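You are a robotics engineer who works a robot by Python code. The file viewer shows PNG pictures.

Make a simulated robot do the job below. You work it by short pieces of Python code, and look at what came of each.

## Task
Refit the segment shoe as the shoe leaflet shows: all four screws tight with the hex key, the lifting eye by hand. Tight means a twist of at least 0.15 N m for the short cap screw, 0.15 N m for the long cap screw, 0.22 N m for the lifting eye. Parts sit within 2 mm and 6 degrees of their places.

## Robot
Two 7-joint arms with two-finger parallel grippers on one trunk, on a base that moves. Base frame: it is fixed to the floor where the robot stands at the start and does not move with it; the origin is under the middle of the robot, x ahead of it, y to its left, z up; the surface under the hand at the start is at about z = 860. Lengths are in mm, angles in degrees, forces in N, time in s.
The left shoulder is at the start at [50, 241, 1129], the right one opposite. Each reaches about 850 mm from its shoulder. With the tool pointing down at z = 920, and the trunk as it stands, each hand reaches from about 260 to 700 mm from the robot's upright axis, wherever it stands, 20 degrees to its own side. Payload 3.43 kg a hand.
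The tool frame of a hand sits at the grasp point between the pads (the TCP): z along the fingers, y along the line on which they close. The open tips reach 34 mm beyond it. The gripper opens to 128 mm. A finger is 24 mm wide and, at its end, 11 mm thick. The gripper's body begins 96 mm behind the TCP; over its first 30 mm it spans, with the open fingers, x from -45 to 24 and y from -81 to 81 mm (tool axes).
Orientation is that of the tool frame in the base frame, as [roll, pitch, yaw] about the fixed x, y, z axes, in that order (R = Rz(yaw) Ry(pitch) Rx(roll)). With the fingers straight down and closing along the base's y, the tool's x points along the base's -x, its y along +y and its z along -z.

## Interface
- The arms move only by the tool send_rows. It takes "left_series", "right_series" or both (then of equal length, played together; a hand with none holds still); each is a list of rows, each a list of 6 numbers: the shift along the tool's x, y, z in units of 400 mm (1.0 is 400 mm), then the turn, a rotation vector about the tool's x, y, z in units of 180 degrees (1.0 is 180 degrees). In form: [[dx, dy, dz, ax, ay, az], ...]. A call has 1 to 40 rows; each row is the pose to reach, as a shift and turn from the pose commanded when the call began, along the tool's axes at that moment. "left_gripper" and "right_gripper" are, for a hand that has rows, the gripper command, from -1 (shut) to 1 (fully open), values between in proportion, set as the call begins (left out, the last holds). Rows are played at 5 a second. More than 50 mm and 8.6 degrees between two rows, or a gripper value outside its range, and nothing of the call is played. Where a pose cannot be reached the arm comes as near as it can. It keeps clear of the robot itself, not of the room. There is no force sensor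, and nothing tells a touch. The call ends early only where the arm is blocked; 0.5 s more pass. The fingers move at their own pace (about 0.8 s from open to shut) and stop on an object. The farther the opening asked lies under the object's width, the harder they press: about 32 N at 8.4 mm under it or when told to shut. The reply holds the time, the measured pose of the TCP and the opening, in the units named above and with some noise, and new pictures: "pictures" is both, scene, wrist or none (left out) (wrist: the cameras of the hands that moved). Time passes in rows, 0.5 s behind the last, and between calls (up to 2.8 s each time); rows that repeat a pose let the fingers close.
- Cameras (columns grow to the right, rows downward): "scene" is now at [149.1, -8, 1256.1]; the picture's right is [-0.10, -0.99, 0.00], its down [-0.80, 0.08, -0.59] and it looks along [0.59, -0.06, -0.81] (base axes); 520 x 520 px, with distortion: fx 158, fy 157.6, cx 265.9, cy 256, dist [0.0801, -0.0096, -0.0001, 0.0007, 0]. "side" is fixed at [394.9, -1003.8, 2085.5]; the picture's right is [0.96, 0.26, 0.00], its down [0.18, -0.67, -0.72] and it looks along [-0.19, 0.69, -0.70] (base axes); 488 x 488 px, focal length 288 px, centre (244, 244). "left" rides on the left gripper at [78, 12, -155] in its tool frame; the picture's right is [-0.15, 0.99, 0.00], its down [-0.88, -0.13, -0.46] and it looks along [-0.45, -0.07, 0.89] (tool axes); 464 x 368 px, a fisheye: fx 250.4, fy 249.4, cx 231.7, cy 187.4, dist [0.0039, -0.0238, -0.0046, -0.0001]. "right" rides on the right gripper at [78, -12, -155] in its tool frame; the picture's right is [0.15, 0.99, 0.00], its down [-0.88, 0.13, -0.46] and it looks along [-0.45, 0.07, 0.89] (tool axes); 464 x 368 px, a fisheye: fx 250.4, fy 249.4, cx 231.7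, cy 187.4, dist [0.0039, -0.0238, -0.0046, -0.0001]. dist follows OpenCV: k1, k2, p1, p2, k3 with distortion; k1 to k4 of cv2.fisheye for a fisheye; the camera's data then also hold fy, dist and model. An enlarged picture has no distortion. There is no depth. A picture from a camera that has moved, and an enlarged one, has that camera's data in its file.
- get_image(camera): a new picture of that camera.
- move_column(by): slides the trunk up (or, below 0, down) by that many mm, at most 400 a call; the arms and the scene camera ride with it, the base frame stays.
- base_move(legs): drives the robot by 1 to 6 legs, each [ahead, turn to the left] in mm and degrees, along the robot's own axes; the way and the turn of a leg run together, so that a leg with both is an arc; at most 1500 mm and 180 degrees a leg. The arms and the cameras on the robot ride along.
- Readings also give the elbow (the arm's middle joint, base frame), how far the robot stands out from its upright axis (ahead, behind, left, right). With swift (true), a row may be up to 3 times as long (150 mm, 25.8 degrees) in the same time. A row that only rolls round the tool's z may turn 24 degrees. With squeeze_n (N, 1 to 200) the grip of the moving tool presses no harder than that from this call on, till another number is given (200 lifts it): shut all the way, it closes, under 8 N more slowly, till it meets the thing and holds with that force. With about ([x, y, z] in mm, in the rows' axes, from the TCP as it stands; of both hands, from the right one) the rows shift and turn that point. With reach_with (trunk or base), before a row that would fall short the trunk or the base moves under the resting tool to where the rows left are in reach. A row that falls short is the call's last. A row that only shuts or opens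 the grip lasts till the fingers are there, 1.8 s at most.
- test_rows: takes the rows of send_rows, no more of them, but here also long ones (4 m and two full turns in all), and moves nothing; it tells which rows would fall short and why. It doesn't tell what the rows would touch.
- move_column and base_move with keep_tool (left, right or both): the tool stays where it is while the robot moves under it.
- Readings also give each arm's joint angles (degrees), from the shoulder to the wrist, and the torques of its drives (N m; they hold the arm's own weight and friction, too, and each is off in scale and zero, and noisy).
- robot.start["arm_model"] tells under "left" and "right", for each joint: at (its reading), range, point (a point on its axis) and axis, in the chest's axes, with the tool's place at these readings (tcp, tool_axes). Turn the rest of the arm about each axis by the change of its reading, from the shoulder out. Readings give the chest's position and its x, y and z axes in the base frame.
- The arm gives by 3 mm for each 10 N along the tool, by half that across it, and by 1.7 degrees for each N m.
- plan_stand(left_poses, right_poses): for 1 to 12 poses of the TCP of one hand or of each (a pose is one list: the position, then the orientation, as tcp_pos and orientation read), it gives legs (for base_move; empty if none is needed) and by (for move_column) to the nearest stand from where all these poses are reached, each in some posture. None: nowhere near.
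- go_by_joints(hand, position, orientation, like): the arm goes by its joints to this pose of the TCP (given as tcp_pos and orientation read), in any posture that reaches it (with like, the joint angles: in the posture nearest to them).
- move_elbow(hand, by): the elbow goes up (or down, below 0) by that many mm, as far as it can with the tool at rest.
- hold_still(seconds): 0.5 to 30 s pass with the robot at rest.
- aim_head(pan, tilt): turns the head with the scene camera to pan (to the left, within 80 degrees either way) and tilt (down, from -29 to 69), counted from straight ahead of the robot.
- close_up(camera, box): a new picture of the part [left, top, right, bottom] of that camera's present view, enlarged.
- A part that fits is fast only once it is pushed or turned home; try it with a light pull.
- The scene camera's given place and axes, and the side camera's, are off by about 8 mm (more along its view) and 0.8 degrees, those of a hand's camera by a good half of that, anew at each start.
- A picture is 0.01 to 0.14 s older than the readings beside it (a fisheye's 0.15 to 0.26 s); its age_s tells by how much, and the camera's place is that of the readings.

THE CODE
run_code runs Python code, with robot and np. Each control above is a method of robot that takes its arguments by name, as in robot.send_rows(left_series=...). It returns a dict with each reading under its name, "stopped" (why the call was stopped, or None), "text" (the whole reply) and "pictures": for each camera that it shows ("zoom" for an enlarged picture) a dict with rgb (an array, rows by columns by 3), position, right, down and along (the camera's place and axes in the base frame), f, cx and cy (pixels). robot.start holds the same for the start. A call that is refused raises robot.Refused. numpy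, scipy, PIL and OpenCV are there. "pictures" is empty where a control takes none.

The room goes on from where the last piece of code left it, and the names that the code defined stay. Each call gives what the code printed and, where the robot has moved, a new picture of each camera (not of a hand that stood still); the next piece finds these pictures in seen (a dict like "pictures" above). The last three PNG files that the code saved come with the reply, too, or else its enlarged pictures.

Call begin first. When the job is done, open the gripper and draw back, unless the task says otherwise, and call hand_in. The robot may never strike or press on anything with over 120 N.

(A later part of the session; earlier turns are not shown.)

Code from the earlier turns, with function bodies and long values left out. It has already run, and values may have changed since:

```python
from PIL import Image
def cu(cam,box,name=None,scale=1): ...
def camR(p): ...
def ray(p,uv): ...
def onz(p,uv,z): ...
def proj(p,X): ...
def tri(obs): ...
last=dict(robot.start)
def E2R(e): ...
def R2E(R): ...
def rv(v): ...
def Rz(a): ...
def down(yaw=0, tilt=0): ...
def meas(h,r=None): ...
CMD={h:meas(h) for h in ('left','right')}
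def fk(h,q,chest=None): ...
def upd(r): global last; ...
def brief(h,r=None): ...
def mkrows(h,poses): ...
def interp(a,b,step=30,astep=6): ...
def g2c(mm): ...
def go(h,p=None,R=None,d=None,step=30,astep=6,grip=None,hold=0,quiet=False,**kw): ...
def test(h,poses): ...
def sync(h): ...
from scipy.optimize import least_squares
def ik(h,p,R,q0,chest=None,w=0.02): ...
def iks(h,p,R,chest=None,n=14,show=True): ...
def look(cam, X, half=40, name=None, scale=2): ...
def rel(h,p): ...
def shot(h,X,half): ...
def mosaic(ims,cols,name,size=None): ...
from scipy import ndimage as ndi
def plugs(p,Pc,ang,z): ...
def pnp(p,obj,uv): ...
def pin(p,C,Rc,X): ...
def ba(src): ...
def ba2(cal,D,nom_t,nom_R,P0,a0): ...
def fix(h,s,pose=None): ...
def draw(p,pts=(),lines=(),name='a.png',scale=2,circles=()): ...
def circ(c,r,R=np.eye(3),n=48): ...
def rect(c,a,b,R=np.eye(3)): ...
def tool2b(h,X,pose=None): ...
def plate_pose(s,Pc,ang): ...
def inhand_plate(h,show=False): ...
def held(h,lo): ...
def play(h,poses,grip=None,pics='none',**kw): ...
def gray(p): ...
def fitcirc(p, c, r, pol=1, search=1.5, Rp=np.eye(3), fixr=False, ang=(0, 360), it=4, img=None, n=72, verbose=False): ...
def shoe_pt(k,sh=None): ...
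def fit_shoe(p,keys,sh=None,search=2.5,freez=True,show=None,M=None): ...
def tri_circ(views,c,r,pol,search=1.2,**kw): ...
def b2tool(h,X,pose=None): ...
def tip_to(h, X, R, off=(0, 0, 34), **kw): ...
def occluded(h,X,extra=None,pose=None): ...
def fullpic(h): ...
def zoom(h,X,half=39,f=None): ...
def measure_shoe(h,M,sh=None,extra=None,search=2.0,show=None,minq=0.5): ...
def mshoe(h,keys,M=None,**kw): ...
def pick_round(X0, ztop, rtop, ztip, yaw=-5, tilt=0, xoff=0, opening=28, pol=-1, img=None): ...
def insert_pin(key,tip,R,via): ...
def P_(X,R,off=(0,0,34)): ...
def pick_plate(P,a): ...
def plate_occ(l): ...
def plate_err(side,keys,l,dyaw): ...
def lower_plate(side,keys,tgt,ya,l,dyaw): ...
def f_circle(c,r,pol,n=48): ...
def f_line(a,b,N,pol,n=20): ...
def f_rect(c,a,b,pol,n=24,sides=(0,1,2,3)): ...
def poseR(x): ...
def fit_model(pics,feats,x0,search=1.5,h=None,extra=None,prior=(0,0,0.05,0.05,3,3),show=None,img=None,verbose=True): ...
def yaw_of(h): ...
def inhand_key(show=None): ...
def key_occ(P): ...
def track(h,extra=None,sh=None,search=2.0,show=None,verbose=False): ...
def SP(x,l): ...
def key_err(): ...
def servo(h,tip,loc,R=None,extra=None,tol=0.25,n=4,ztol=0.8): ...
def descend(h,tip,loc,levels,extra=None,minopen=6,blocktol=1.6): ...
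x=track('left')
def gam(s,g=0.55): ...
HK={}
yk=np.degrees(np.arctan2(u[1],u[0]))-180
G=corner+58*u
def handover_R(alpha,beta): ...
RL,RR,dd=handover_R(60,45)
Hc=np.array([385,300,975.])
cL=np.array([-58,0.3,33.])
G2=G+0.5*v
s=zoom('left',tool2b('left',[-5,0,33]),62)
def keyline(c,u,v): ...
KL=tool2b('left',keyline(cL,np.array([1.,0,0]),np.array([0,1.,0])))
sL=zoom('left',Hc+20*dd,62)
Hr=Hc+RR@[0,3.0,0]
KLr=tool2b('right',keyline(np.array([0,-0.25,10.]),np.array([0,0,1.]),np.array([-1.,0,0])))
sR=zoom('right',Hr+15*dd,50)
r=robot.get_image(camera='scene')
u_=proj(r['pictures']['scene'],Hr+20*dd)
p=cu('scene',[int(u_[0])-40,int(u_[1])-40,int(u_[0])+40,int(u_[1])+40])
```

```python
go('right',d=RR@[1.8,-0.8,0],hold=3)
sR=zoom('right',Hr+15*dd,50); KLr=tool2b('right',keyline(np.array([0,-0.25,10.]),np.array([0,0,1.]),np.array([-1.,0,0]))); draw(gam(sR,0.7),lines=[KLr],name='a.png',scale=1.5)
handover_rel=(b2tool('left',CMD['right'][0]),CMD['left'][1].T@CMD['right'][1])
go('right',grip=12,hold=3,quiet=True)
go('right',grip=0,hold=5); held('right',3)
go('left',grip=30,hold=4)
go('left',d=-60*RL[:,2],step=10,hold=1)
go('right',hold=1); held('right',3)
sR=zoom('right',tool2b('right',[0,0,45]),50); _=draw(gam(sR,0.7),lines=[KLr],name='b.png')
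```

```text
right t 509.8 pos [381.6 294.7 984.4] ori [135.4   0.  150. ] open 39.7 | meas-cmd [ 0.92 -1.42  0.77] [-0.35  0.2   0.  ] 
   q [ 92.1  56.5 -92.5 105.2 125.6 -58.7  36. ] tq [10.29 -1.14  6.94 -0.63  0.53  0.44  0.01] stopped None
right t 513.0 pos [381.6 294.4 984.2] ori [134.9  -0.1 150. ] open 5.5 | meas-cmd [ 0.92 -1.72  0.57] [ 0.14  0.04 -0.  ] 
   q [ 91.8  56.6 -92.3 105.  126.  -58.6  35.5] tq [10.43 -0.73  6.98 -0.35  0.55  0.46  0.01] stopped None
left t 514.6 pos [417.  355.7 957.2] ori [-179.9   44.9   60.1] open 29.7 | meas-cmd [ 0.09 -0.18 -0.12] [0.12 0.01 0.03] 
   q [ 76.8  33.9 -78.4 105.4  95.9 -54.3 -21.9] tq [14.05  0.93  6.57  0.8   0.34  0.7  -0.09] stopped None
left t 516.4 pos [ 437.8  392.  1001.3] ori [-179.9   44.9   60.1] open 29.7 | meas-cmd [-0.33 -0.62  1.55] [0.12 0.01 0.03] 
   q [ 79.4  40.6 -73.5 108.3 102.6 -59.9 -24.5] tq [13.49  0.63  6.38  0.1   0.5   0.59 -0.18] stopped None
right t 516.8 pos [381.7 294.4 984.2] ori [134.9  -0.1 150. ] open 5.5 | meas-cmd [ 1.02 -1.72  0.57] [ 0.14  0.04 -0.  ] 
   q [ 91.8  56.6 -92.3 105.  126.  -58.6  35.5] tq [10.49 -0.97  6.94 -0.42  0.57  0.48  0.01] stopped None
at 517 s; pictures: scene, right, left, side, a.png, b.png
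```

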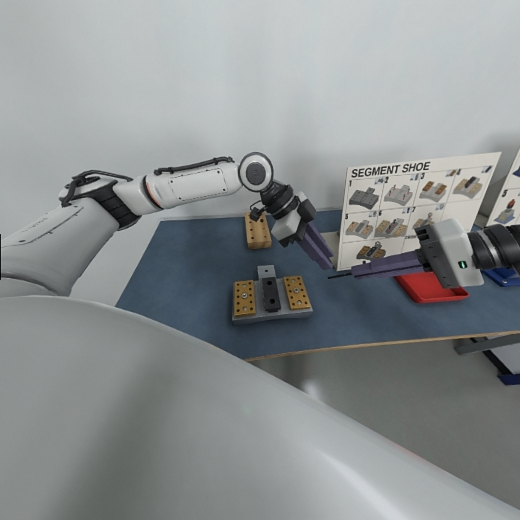

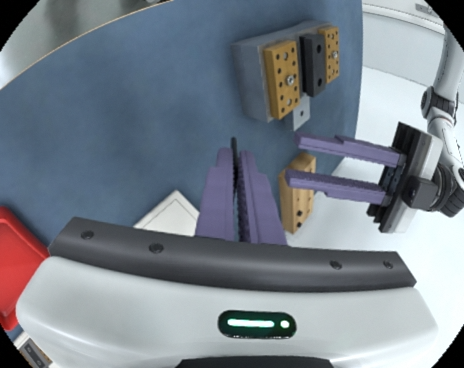

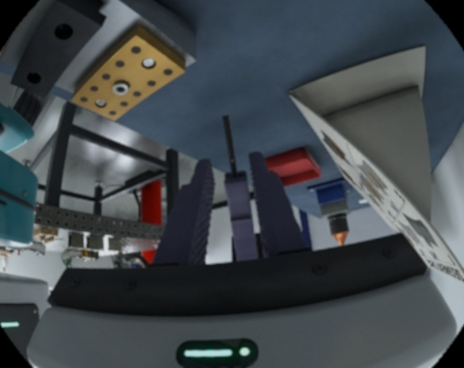

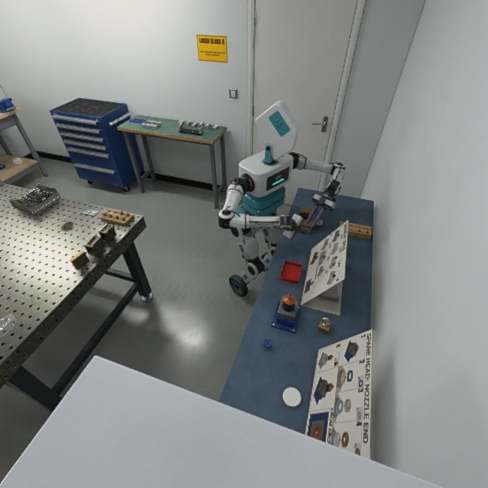

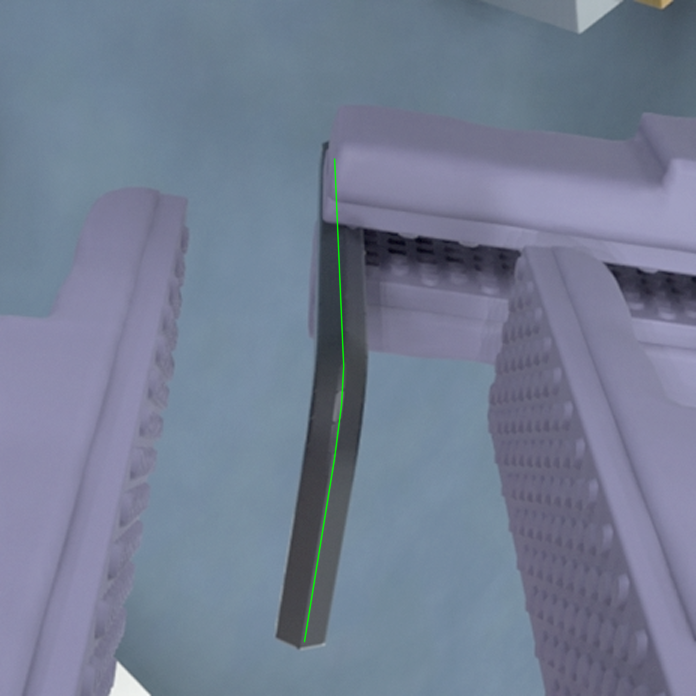

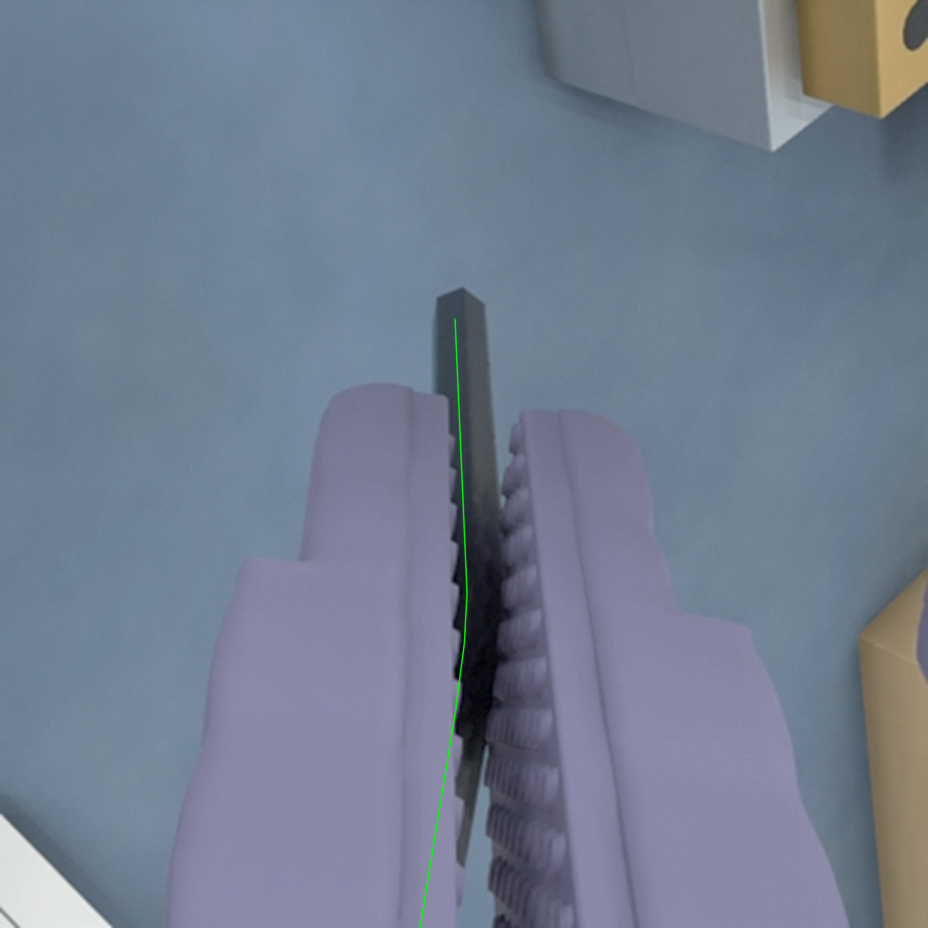

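```python
go('left',d=-25*RL[:,2]+[0,0,-10],grip=128,step=10,quiet=True)
kt=np.array([0,0,101.])
K0=np.array([385,305,925.])
tip_to('right',K0,down(-30),off=kt,step=12,astep=4,hold=3);held('right',3)
rollv=[]
for a in (-30,-120,-210):
    go('right',R=down(a),astep=8,hold=3);held('right',3)
    rollv.append((zoom('left',K0+[0,0,25],55),CMD['right']))
mosaic([draw(gam(s,0.7),lines=[[K0,K0+[0,0,67]]],name=None,scale=1.3) for s,_ in rollv],3,'a.png')
sR=zoom('right',K0,39); _=draw(gam(sR,0.7),name='b.png')
```

```text
right t 521.0 pos [ 385.3  304.4 1025.8] ori [179.9   0.  149.9] open 5.5 | meas-cmd [ 0.3 -0.6 -0.2] [ 0.09 -0.05 -0.1 ] 
   q [ 114.4   28.4 -101.2   98.2  111.1  -87.8   64.9] tq [11.57 -0.65  6.34 -2.78  0.06 -0.13 -0.07] stopped None
right t 521.9 pos [ 385.3  304.4 1025.8] ori [179.9   0.  149.9] open 5.5 | meas-cmd [ 0.3 -0.6 -0.2] [ 0.09 -0.05 -0.1 ] 
   q [ 114.4   28.4 -101.2   98.1  111.1  -87.8   64.9] tq [11.64 -0.38  6.21 -2.46  0.02 -0.01  0.01] stopped None
right t 525.0 pos [ 385.5  306.1 1025.9] ori [179.9   0.2  59.9] open 5.5 | meas-cmd [ 0.5  1.1 -0.1] [-0.22  0.01 -0.1 ] 
   q [ 122.4   26.  -111.4   98.   117.9  -81.1  152. ] tq [11.45 -1.02  5.96 -3.26 -0.05 -0.03 -0.06] stopped None
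STOPPED None 
 t: 526.7
left_tcp_pos: [445.7, 408.5, 1009.6]
left_orientation: [-180.0, 44.9, 60.1]
left_opening: 127.7
left_joint angles: [79.2, 43.5, -72.0, 109.2, 104.6, -61.3, -26.3]
left_joint torques: [13.63, 1.38, 6.36, 0.45, 0.4, 0.71, -0.09]
left_elbow: [538.4, 842.8, 1111.5]
right_tcp_pos: [386.9, 304.7, 1027.7]
right_orientation: [179.9, -0.1, 15.4]
right_opening: 5.5
right_joint angles: [146.4, 7.1, -146.2, 97.5, 152.9, -59.5, 173.0]
right_joint torques: [10.06, 1.54, 2.96, -4.91, -0.08, 0.0, -0.03]
right_elbow: [119.5, 276.4, 1398.2]
right hand out of reach, approached as far as the arm can: row 7 (row 7: joint 3, 7 at its end (1 is at the shoulder); short by 1.0 mm and 8.0 degrees)
right joints allow a turn about the tool's z of: [0.0, -360.0]
trunk travel left (down, up): [-323.0, 78.0]
robot x, y, heading: [67.9, 631.3, -32.4]
stands out: [520.0, 280.0, 507.0, 330.0]
chest position: [65.5, 625.7, 1152.2]
chest axes: [[0.844, -0.5363, -0.0001], [0.5363, 0.844, 0.0002], [0.0, -0.0002, 1.0]]
head pan, tilt: [22.0, 47.9]
Traceback (most recent call last):
  File "code92", line 7, in <module>
    go('right',R=down(a),astep=8,hold=3);held('right',3)
    ~~^^^^^^^^^^^^^^^^^^^^^^^^^^^^^^^^^^
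  File "code8", line 68, in go
    r=play(h,poses,grip,**kw)
  File "code38", line 9, in play
    print('STOPPED',r['stopped'],'\n',r['text']); CMD[h]=meas(h); raise Exception('move did not finish')
                                                                  ^^^^^^^^^^^^^^^^^^^^^^^^^^^^^^^^^^^^^^
Exception: move did not finish
at 527 s; pictures: scene, right, left, side, 1103_zoom.png, 1106_zoom.png
```

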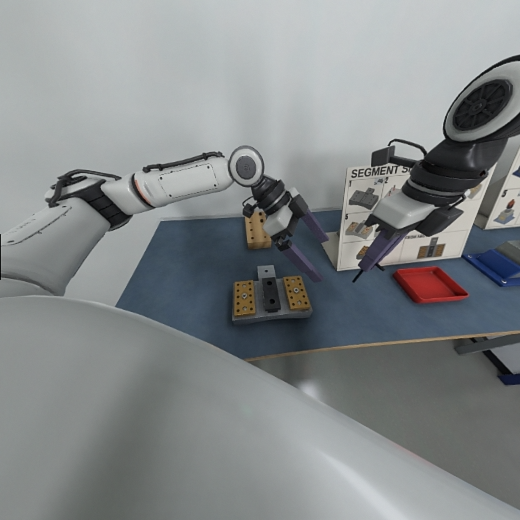

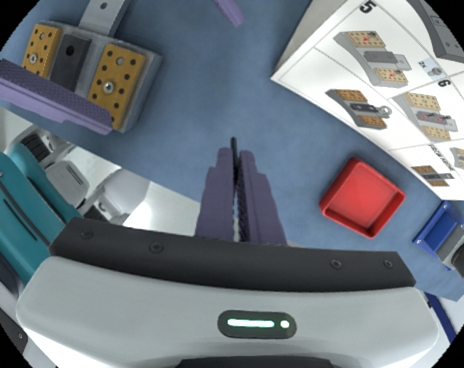

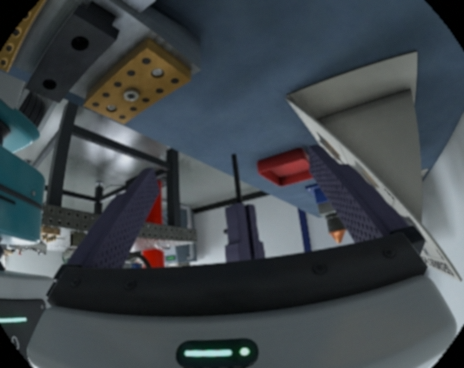

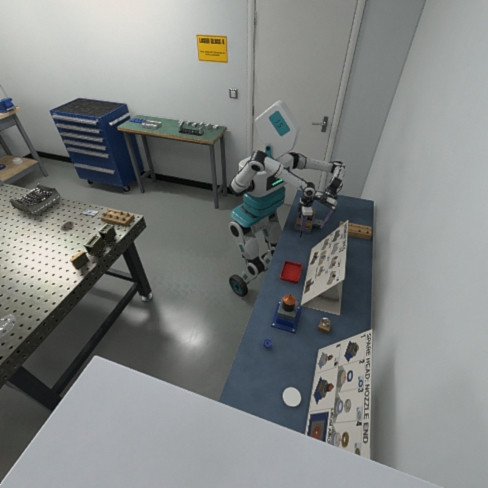

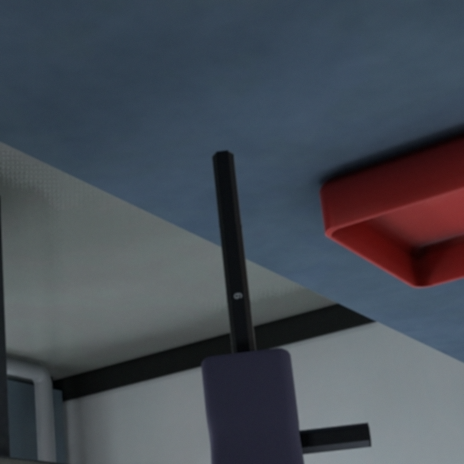

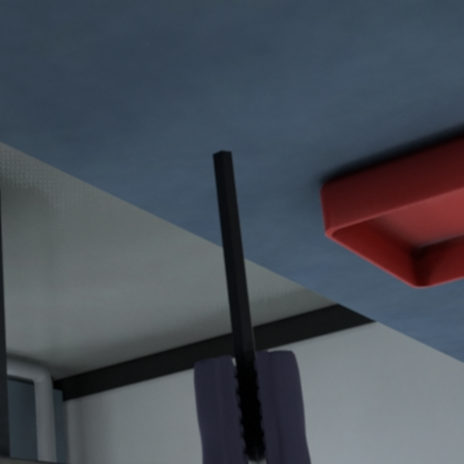

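```python
go('right',K0+[0,0,101],down(-100),astep=8,quiet=True)
go('right',R=down(-30),astep=8,hold=1)
print(last['right_elbow'])
upd(robot.move_elbow(hand='right',by=1235-last['right_elbow'][2])); brief('right'); print(last['right_elbow'])
rollv=[]
for a in (150,60,-30,-100):
    if a==150: go('right',R=down(60),astep=12,quiet=True)
    go('right',R=down(a),astep=8,hold=3);held('right',3)
    rollv.append((zoom('left',K0+[0,0,25],45),CMD['right']))
mosaic([draw(gam(s,0.7),lines=[[K0,K0+[0,0,67]]],name=None,scale=1) for s,_ in rollv],2,'a.png')
sR=zoom('right',K0,39); _=draw(gam(sR,0.7),name='b.png')
```

```text
right t 531.1 pos [ 382.6  305.  1024.8] ori [179.8  -0.4 150. ] open 5.5 | meas-cmd [-2.4  0.  -1.2] [ 0.37  0.25 -0.  ] 
   q [ 123.1   26.  -112.8   98.   119.   -80.1   61.1] tq [11.06 -0.36  5.88 -3.16 -0.08 -0.14 -0.01] stopped None
[120.9, 165.5, 1305.6]
right t 532.3 pos [ 382.5  304.9 1024.7] ori [179.8  -0.5 149.8] open 5.5 | meas-cmd [-2.5 -0.1 -1.3] [ 0.42  0.33 -0.2 ] 
   q [106.5  29.2 -91.5  98.1 105.6 -94.4  67.1] tq [12.33 -1.14  6.02 -1.72  0.05  0.06  0.  ] stopped None
[136.9, 139.3, 1228.7]
right t 537.4 pos [ 382.2  305.  1024.7] ori [-179.7    0.2  -30.1] open 5.5 | meas-cmd [-2.8  0.  -1.3] [ 0.36  0.02 -0.1 ] 
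   q [  96.8   28.6  -79.1   98.3   98.4 -102.9 -111.2] tq [12.18 -0.92  6.47 -1.13  0.    0.02  0.06] stopped None
right t 540.5 pos [ 382.3  305.3 1024.3] ori [ 179.9    0.2 -120. ] open 5.5 | meas-cmd [-2.7  0.3 -1.7] [ 0.22 -0.01  0.  ] 
   q [101.1  28.9 -83.9  98.2 101.5 -99.8 -21.6] tq [11.96 -0.6   6.68 -1.57 -0.03 -0.06 -0.06] stopped None
right t 543.6 pos [ 382.5  305.  1024.3] ori [179.5  -0.1 149.9] open 5.5 | meas-cmd [-2.5  0.  -1.7] [ 0.48 -0.16 -0.1 ] 
   q [105.2  29.5 -89.9  98.4 104.6 -95.2  67.3] tq [11.6  -0.45  6.45 -1.82 -0.02 -0.05 -0.04] stopped None
right t 546.1 pos [ 382.5  304.9 1025. ] ori [-179.9    0.    80. ] open 5.5 | meas-cmd [-2.5 -0.1 -1. ] [ 0.02  0.1  -0.  ] 
   q [110.3  28.9 -95.9  98.  108.3 -91.6 136. ] tq [11.65 -0.54  6.31 -2.1  -0.01 -0.04 -0.06] stopped None
at 546 s; pictures: scene, right, side, a.png, b.png
```

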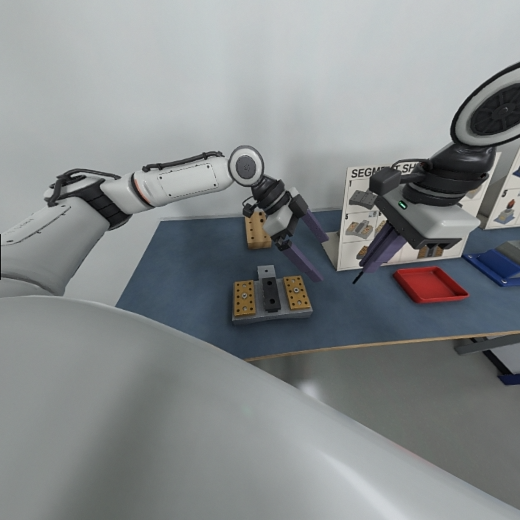

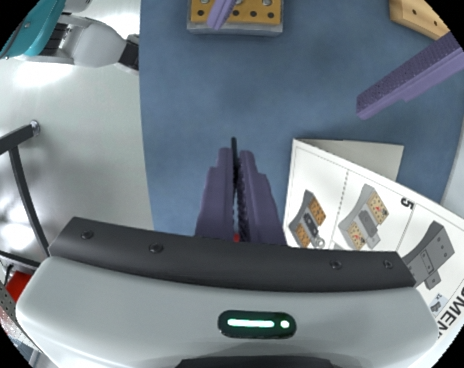

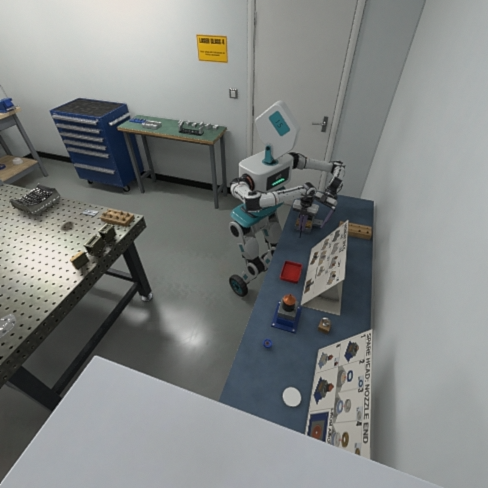

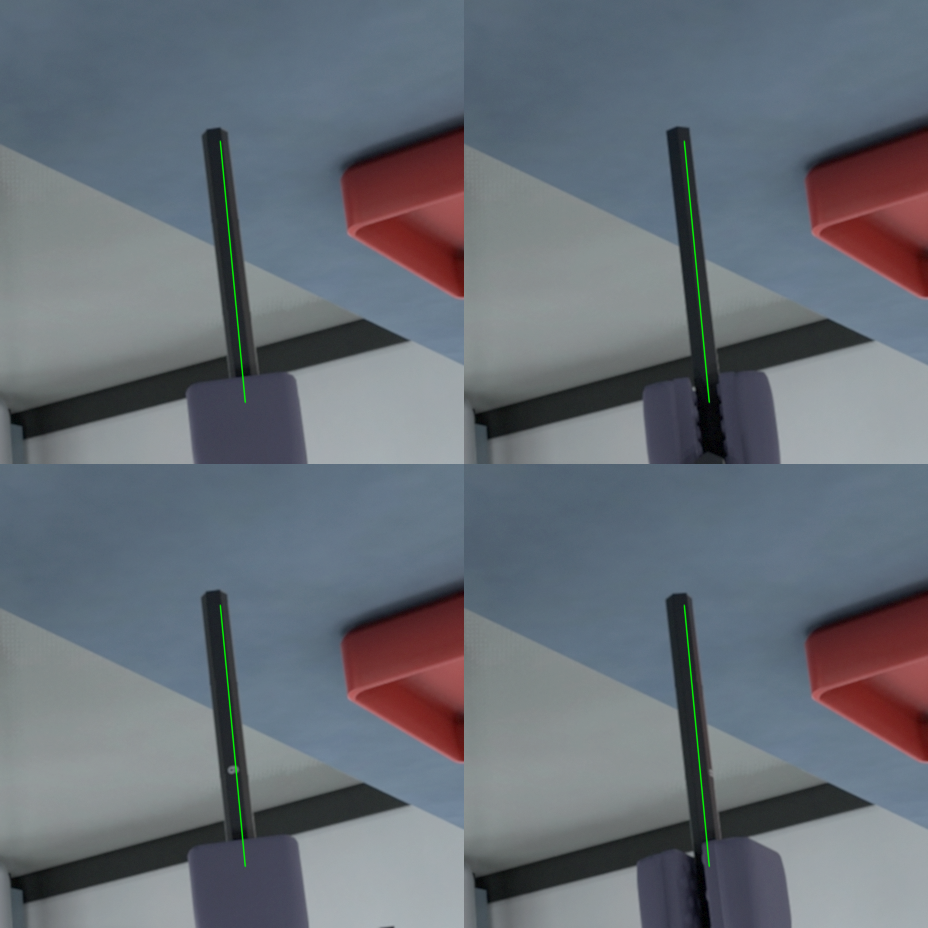

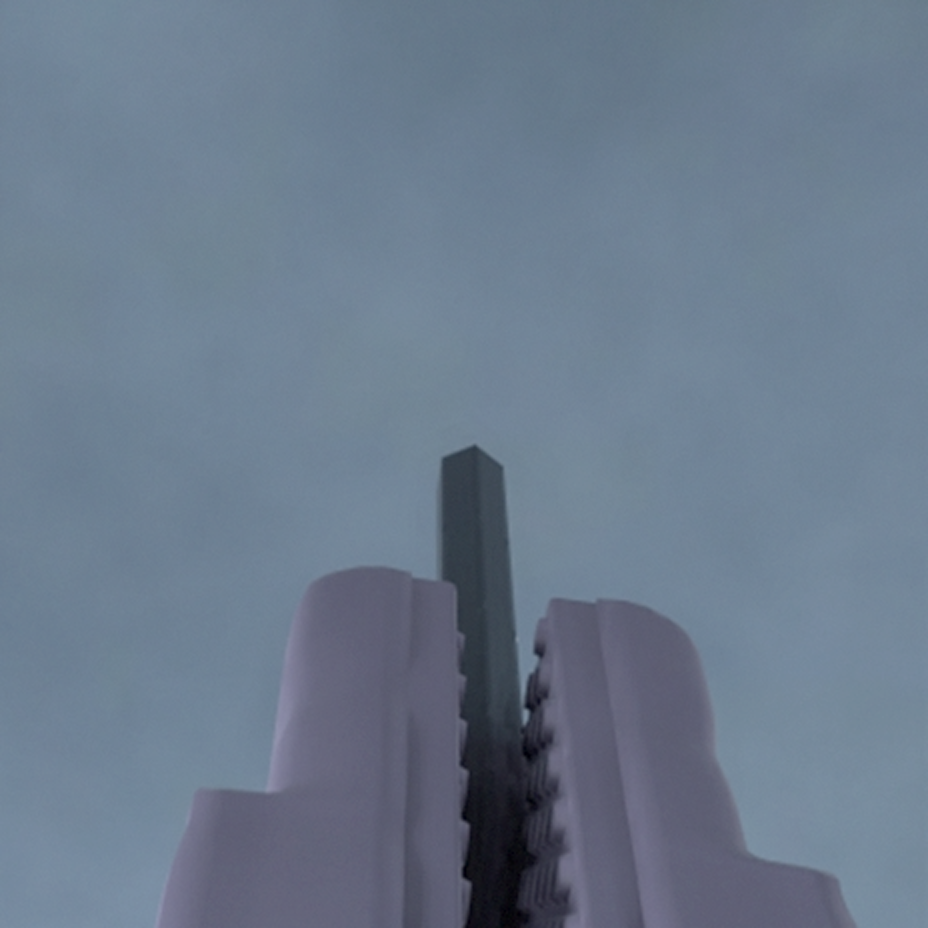

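```python
hexc=lambda r,a0=0: np.array([[r*np.cos(np.radians(a0+60*k)),r*np.sin(np.radians(a0+60*k)),0] for k in range(7)])
pts=(np.array([(442,458),(475,445),(503,467)])+0.5)/2-0.5
cs=np.array([[1.732,-3,0],[3.464,0,0],[1.732,3,0]])
for z in (97,99,101,103):
    o=least_squares(lambda x:(proj(sR,tool2b('right',cs*x[2]+[x[0],x[1],z]))-pts).ravel(),[0,0,1]); print(z,o.x,o.fun.std().round(2))
s,cp=rollv[2]
# key protrusion from the left view: tip and the '6' mark (44.2 mm from the tip)
def on_axis(s,uv,P):
    v=ray(s,uv)[0];o=s['position'];t=((P[:2]-o[:2])@v[:2])/(v[:2]@v[:2]);return o+v*t
for uv in [(215,594-464),(233,770-464),(243,838-464)]: print(on_axis(s,uv,K0+[-2.5,0,0]))
print(np.linalg.norm(HK['tipL']-HK['six']))
CMD['right']=(CMD['right'][0]+[-2.5,0,-1.2],CMD['right'][1])
```

```text
97 [ 1.73 -0.08  0.96] 0.08
99 [1.15 0.04 0.97] 0.08
101 [0.57 0.15 0.98] 0.08
103 [-0.01  0.26  0.99] 0.08
[383.46 304.38 921.36]
[383.74 304.2  967.95]
[384.44 303.76 984.9 ]
46.52325825324878
at 546 s; pictures: none, as the robot has not moved
```

```python
kt=np.array([0.3,0.2,102.])
RLo,_,_=handover_R(45,45)
go('left',[490,545,990],RLo,step=20,astep=4,hold=2)
go('right',R=down(0),astep=10,quiet=True)
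tip_to('right',[385,400,950],down(60),off=kt,astep=10,step=20,quiet=True);held('right',3)
tip_to('right',shoe_pt([0,-68,45]),down(120),off=kt,astep=10,step=15,quiet=True);held('right',3)
tip_to('right',shoe_pt([0,-68,32]),down(120),off=kt,step=5,hold=3);held('right',3)
def key_occ(P): return (P[...,0]**2+P[...,1]**2<4.5**2)&(P[...,2]>0)&(P[...,2]<kt[2]+1)
x=track('right',key_occ,search=4,verbose=True); x=track('right',key_occ,sh=x,verbose=True); shoeR=x[:4].copy()
s=zoom('right',SP(x,[0,-68,17]),39); _=draw(s,lines=[circ(SP(x,[0,-68,17]),6.4)])
sl=zoom('left',shoe_pt([0,-68,22]),39); _=draw(gam(sl,0.7),name='b.png')
```

```text
left t 548.2 pos [490.  545.  991.1] ori [-179.9   45.4   45.3] open 127.7 | meas-cmd [0.  0.  1.1] [-0.23  0.33  0.23] 
   q [ 71.4  62.  -65.6 106.8 123.2 -76.8 -61.1] tq [12.06  2.05  5.74  0.31  0.77  0.24 -0.05] stopped None
Traceback (most recent call last):
  File "code95", line 5, in <module>
    tip_to('right',[385,400,950],down(60),off=kt,astep=10,step=20,quiet=True);held('right',3)
    ~~~~~~^^^^^^^^^^^^^^^^^^^^^^^^^^^^^^^^^^^^^^^^^^^^^^^^^^^^^^^^^^^^^^^^^^^
  File "code46", line 5, in tip_to
    return go(h,np.array(X,float)-R@np.array(off,float),R,**kw)
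  File "code8", line 68, in go
    r=play(h,poses,grip,**kw)
  File "code38", line 7, in play
    r=upd(robot.send_rows(**a,**kw))
          ~~~~~~~~~~~~~~~^^^^^^^^^^
Refused: row 1 steps farther than a row can; nothing moved
at 551 s; pictures: scene, right, left, side
```

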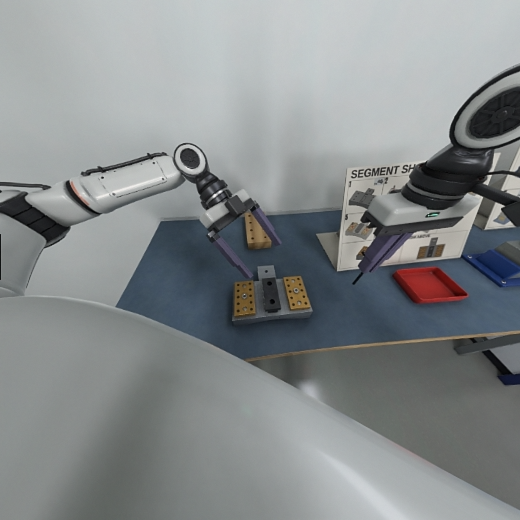

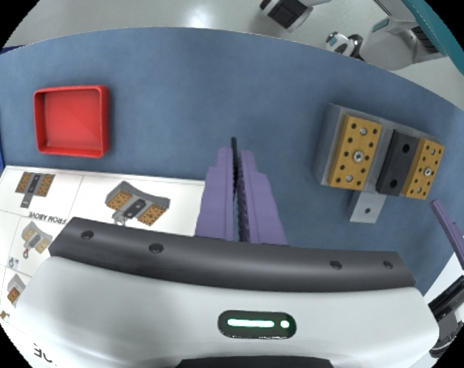

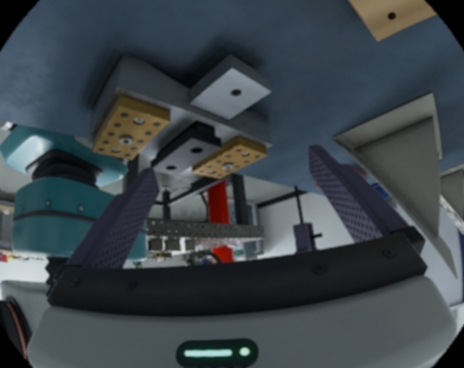

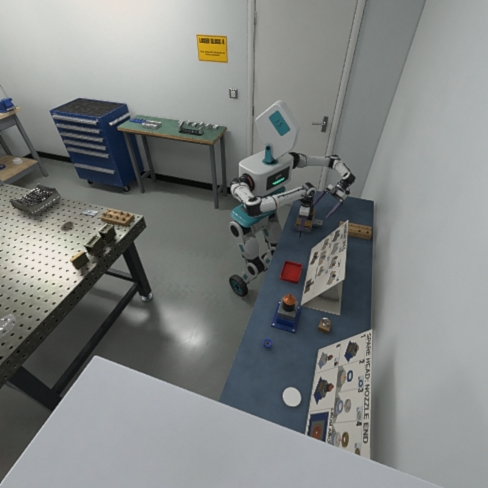

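```python
tip_to('right',[385,400,950],down(60),off=kt,astep=8,step=20,quiet=True);held('right',3)
tip_to('right',shoe_pt([0,-68,45]),down(120),off=kt,astep=8,step=15,quiet=True);held('right',3)
tip_to('right',shoe_pt([0,-68,32]),down(120),off=kt,step=5,hold=3);held('right',3)
def key_occ(P): return (P[...,0]**2+P[...,1]**2<4.5**2)&(P[...,2]>0)&(P[...,2]<kt[2]+1)
x=track('right',key_occ,search=4,verbose=True); x=track('right',key_occ,sh=x,verbose=True); shoeR=x[:4].copy()
s=zoom('right',SP(x,[0,-68,17]),39); _=draw(s,lines=[circ(SP(x,[0,-68,17]),6.4)])
sl=zoom('left',shoe_pt([0,-68,22]),39); _=draw(gam(sl,0.7),name='b.png')
```

```text
right t 556.0 pos [ 391.6  460.3 1035.2] ori [-180.     0.4  -60.1] open 5.5 | meas-cmd [ 0.16 -1.13  0.4 ] [ 0.35  0.2  -0.1 ] 
   q [102.2   7.5 -80.9  96.6 103.7 -98.8 -61.2] tq [11.63  0.89  6.44 -1.61 -0.05 -0.05  0.  ] stopped None
fit [394.18 527.84 902.8   -3.88  -0.35   0.37] n 270 med 0.058 | per feat 0.04(24) - 0.06(24) - 0.06(24) 0.02(20) 0.06(24) 0.06(24) 0.06(24) 0.06(24) - - - - 0.02(20) - -0.02(24) - 0.02(24) -0.03(14)
fit [394.12 527.93 902.63  -3.82  -0.2    0.44] n 276 med 0.06 | per feat 0.04(24) - 0.02(24) - 0.06(24) 0.04(26) 0.06(24) 0.06(24) 0.08(24) 0.06(24) - - - - 0.02(20) - 0.02(24) - -0.02(24) -0.00(14)
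at 556 s; pictures: scene, right, side, a.png, b.png
```

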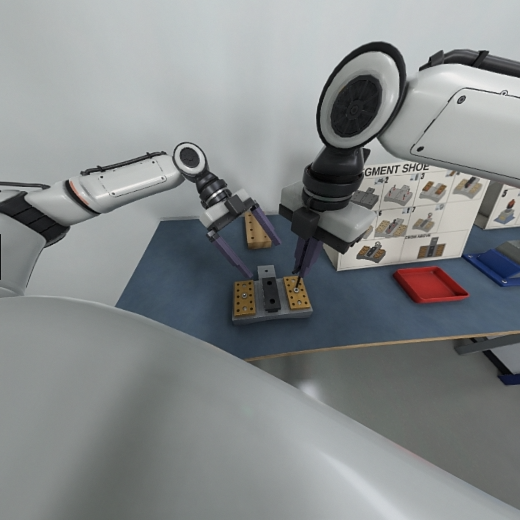

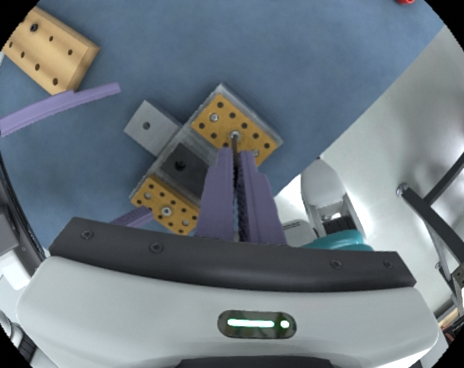

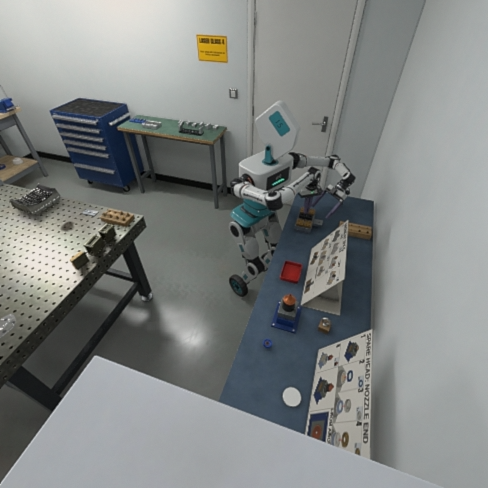

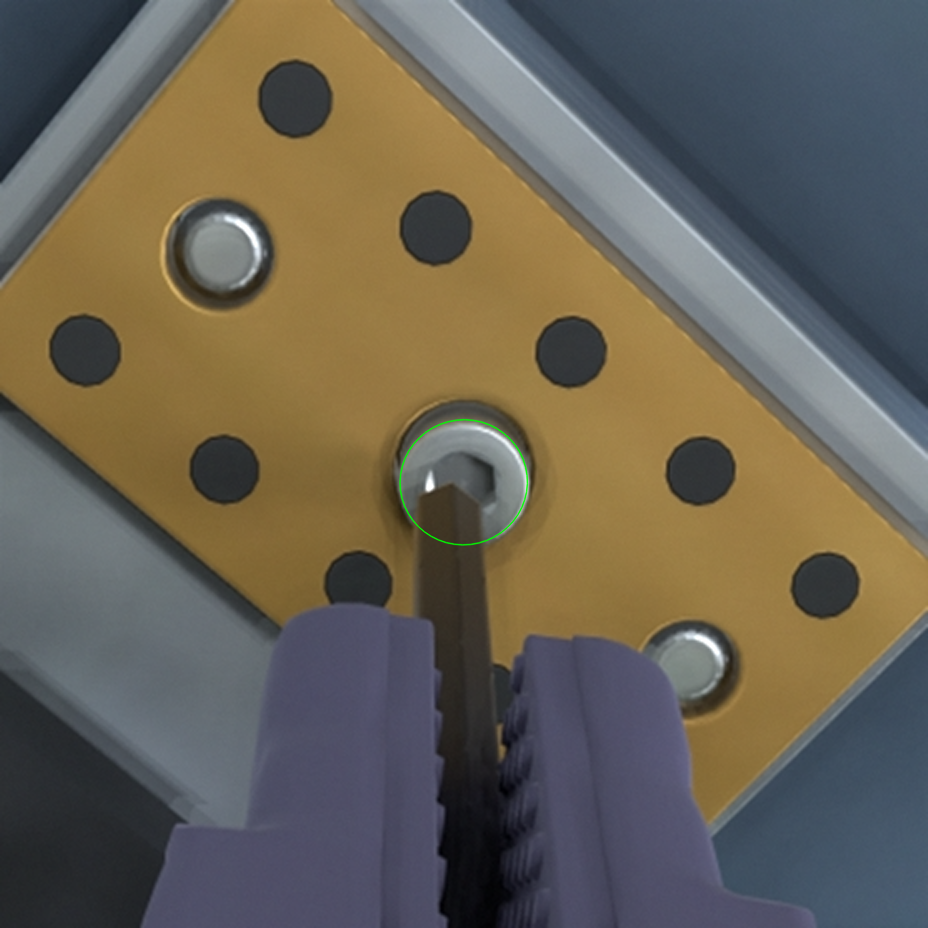

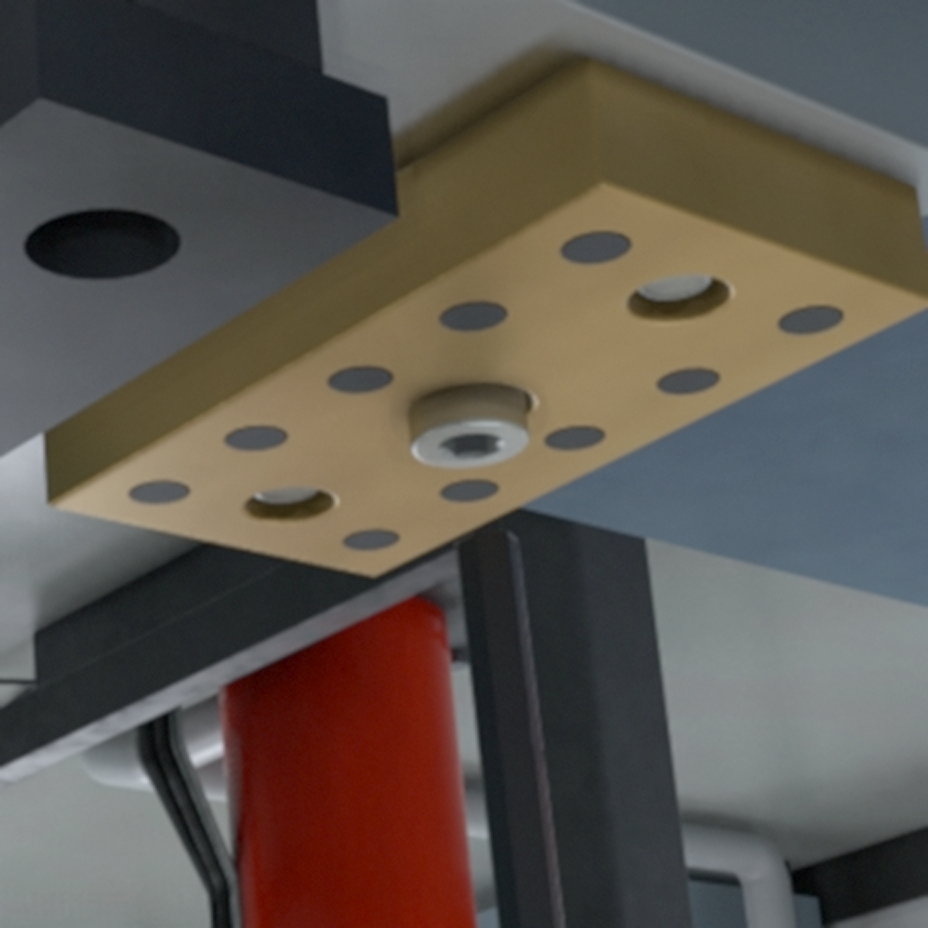

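```python
def socket(h,c,pol=-1,rh=6.4,show=None,search=1.5):
    s=zoom(h,c,39)
    cc,r,q=fitcirc(s,c,rh,pol,search)
    g=ndi.gaussian_filter(gray(s),0.6); a=np.radians(np.arange(0,360,3.)); best=[]
    rs=np.arange(2.6,4.4,0.05)
    X=cc+np.stack([np.cos(a)[:,None]*rs,np.sin(a)[:,None]*rs,0*a[:,None]*rs],-1)
    uv=proj(s,X.reshape(-1,3)); v=ndi.map_coordinates(g,[uv[:,1],uv[:,0]],order=1).reshape(len(a),-1)
    dv=np.abs(ndi.gaussian_filter1d(v,2,axis=1,order=1)); dv/=dv.max(1,keepdims=True)+0.15
    sc=[]
    for th in np.arange(0,60,1.):
        for af in np.arange(2.9,3.45,0.05):
            rr=af/np.cos(((a-np.radians(th))%(np.pi/3))-np.pi/6)
            sc.append((ndi.map_coordinates(dv,[np.arange(len(a)),(rr-2.6)/0.05],order=1).mean(),th,af))
    sc=np.array(sc); b=sc[sc[:,0].argmax()]; anti=sc[np.abs((sc[:,1]-b[1]-30+30)%60-30)<1][:,0].max()
    print('  socket',cc,'r %.2f q %.2f corner angle %.0f af/2 %.2f score %.2f (anti %.2f)'%(r,q,b[1],b[2],b[0],anti))
    if show:
        im=draw(gam(s,0.7),lines=[circ(cc,r),cc+hexc(b[2]/0.866,b[1])],name=None,scale=4); u=np.clip((proj(s,cc)*4).astype(int),300,1555)
        Image.fromarray(im[u[1]-300:u[1]+300,u[0]-300:u[0]+300]).save(show)
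    return cc,b[1],b[0]-anti
go('right',d=[0,0,16],step=8,hold=2,quiet=True)
x=track('right',key_occ,sh=shoeR)
cc,th,_=socket('right',SP(x,[0,-68,17.8]),show='a.png'); print((cc-x[:3])@poseR(x),'yaw',yaw_of('right'))
```

```text
socket [389.3  459.6  921.22] r 6.47 q 0.69 corner angle 11 af/2 3.05 score 0.77 (anti 0.62)
[  0.01 -67.92  17.8 ] yaw 119.99999999999997
at 557 s; pictures: scene, right, side, a.png
```

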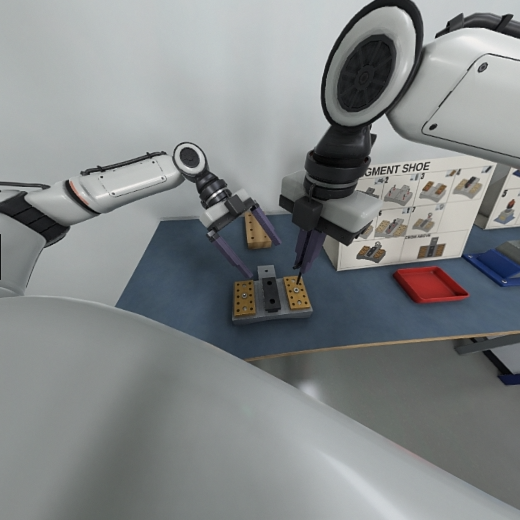

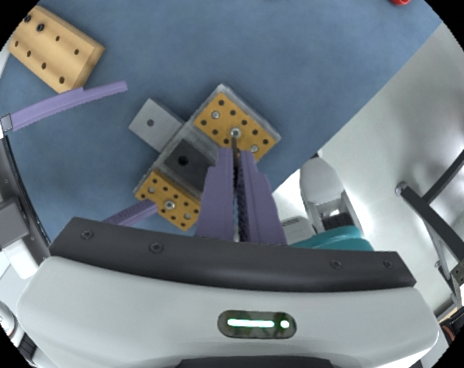

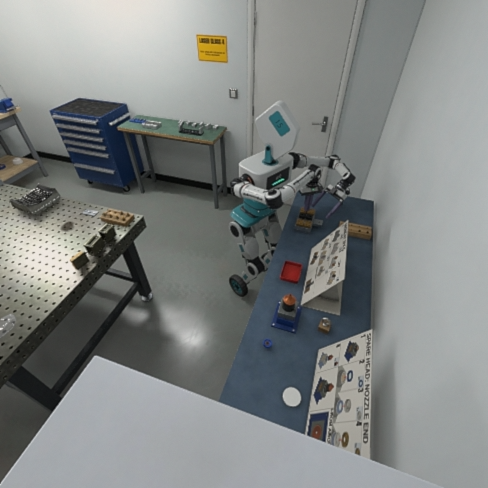

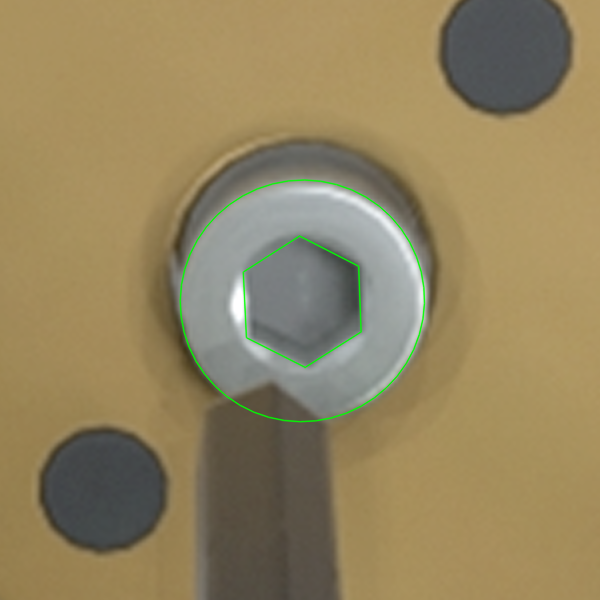

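```python
def servoR(loc,tol=0.2,n=5,ztol=0.7,quiet=False):
    global shoeR
    for k in range(n+1):
        x=track('right',key_occ,sh=shoeR,search=2.5); shoeR=x[:4].copy(); e=SP(x,loc)-tool2b('right',kt)
        if not quiet: print('  shoe',x,'err',e)
        if (np.abs(e[:2]).max()<tol and abs(e[2])<ztol) or k==n: return x,e
        go('right',d=e*(1 if np.linalg.norm(e)>1.2 else 0.7),step=5,hold=2,quiet=True)
def tipinshoe():
    x=track('right',key_occ,sh=shoeR,search=2.5); return (tool2b('right',kt)-x[:3])@poseR(x),x
def sideview(P,name,scale=1.5):
    sl=zoom('left',P,39); s2=gam(sl,0.7); im=draw(s2,name=None,scale=scale); Image.fromarray(im[::-1,::-1]).save(name); return sl
go('right',R=down(191),astep=12,quiet=True)
tip_to('right',SP(x,[0,-68,23]),down(191),off=kt,step=6,hold=2)
x,e=servoR([0,-68,19.5])
s=zoom('right',tool2b('right',kt),39); _=draw(gam(s,0.7),lines=[SP(x,[0,-68,17.8])+hexc(3.5,11)])
_=sideview(shoe_pt([0,-68,22]),'b.png',2)
```

```text
right t 559.9 pos [ 389.   460.1 1030.3] ori [-179.7    0.1   10.7] open 5.5 | meas-cmd [0.02 0.4  1.88] [ 0.28  0.15 -0.3 ] 
   q [  99.7    7.7  -79.2   97.8  101.6 -100.3 -131. ] tq [11.44 -0.44  6.54 -1.72  0.   -0.07 -0.03] stopped None
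  shoe [394.94 526.68 900.77  -3.7   -0.6   -0.03] err [ 1.23 -0.52 -5.45]
  shoe [394.19 526.68 901.21  -3.7   -0.57  -0.01] err [-0.74 -0.02  0.42]
  shoe [394.   526.64 901.81  -3.68  -0.6   -0.03] err [-0.39 -0.03  0.75]
  shoe [393.72 526.64 902.32  -3.68  -0.61  -0.02] err [-0.4  -0.01  0.75]
  shoe [393.58 527.49 901.89  -3.69  -0.62  -0.02] err [-0.27  0.85 -0.19]
  shoe [394.26 527.   901.9   -3.69  -0.58   0.  ] err [ 0.6  -0.25 -0.1 ]
at 564 s; pictures: scene, right, side, a.png, b.png
```

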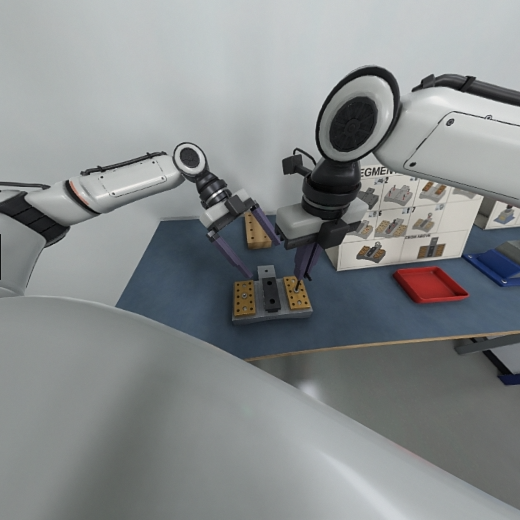

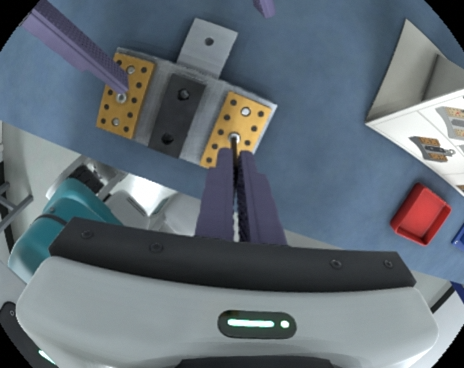

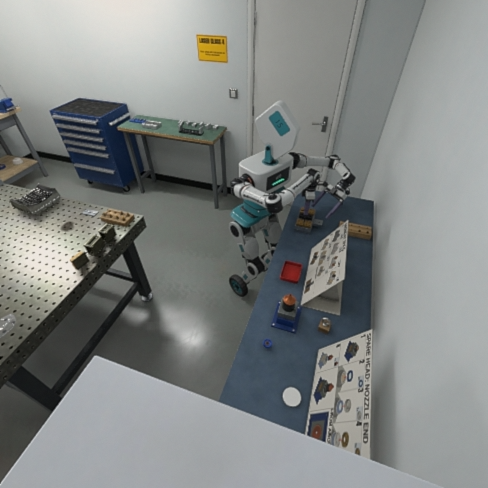

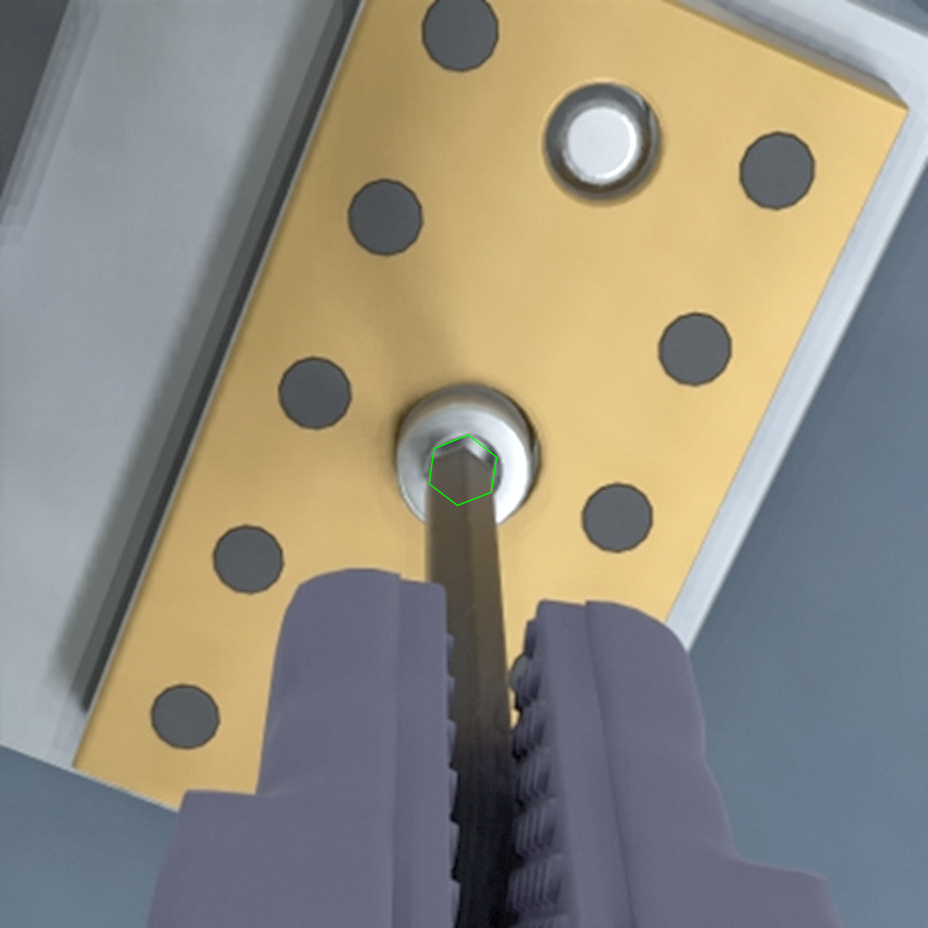

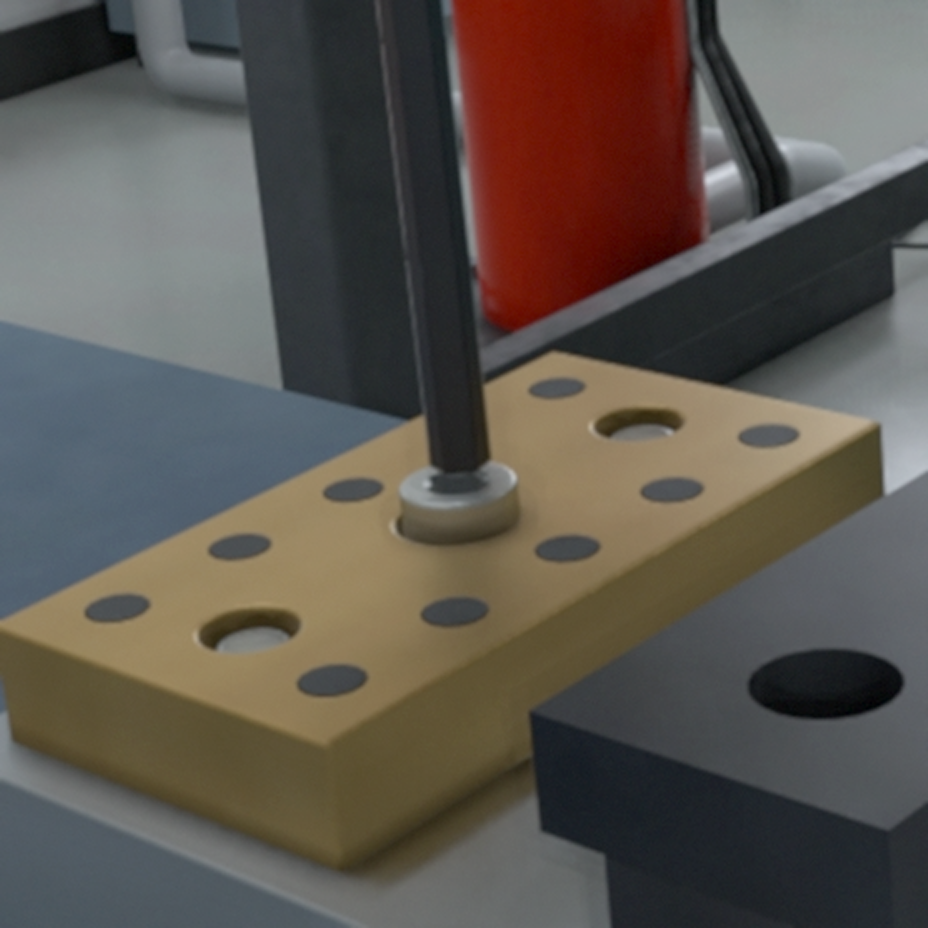

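```python
go('right',d=[0.3,-0.1,0],quiet=True)
for k in range(3):
    go('right',d=[0,0,-2.5],step=1,hold=2)
    l,x=tipinshoe(); print('  tip',l)
_=sideview(shoe_pt([0,-68,22]),'b.png',2)
```

```text
right t 565.2 pos [ 391.6  460.7 1021.8] ori [-179.6   -0.1   10.8] open 5.5 | meas-cmd [2.35 1.07 0.11] [ 0.41 -0.02 -0.2 ] 
   q [  98.9    7.7  -79.7   98.1  100.8  -99.8 -131. ] tq [11.33  0.31  6.45 -1.39 -0.01  0.05 -0.01] stopped None
  tip [ -0.1  -67.87  17.11]
right t 566.3 pos [ 390.2  460.1 1020.4] ori [-179.6    0.    10.8] open 5.5 | meas-cmd [0.95 0.47 1.21] [ 0.39  0.08 -0.2 ] 
   q [  98.7    7.7  -79.9   98.2  100.5  -99.6 -131.1] tq [11.45  0.27  6.7  -1.48 -0.08  0.07  0.04] stopped None
  tip [ -0.06 -68.08  14.79]
right t 567.4 pos [ 390.7  460.  1018.6] ori [-179.6   -0.1   10.8] open 5.5 | meas-cmd [1.45 0.37 1.91] [ 0.41 -0.02 -0.2 ] 
   q [  98.5    7.8  -80.    98.4  100.3  -99.4 -131. ] tq [11.24  0.22  6.4  -1.36 -0.03  0.04  0.01] stopped None
  tip [ -0.13 -68.09  12.72]
at 567 s; pictures: scene, right, side, b.png
```

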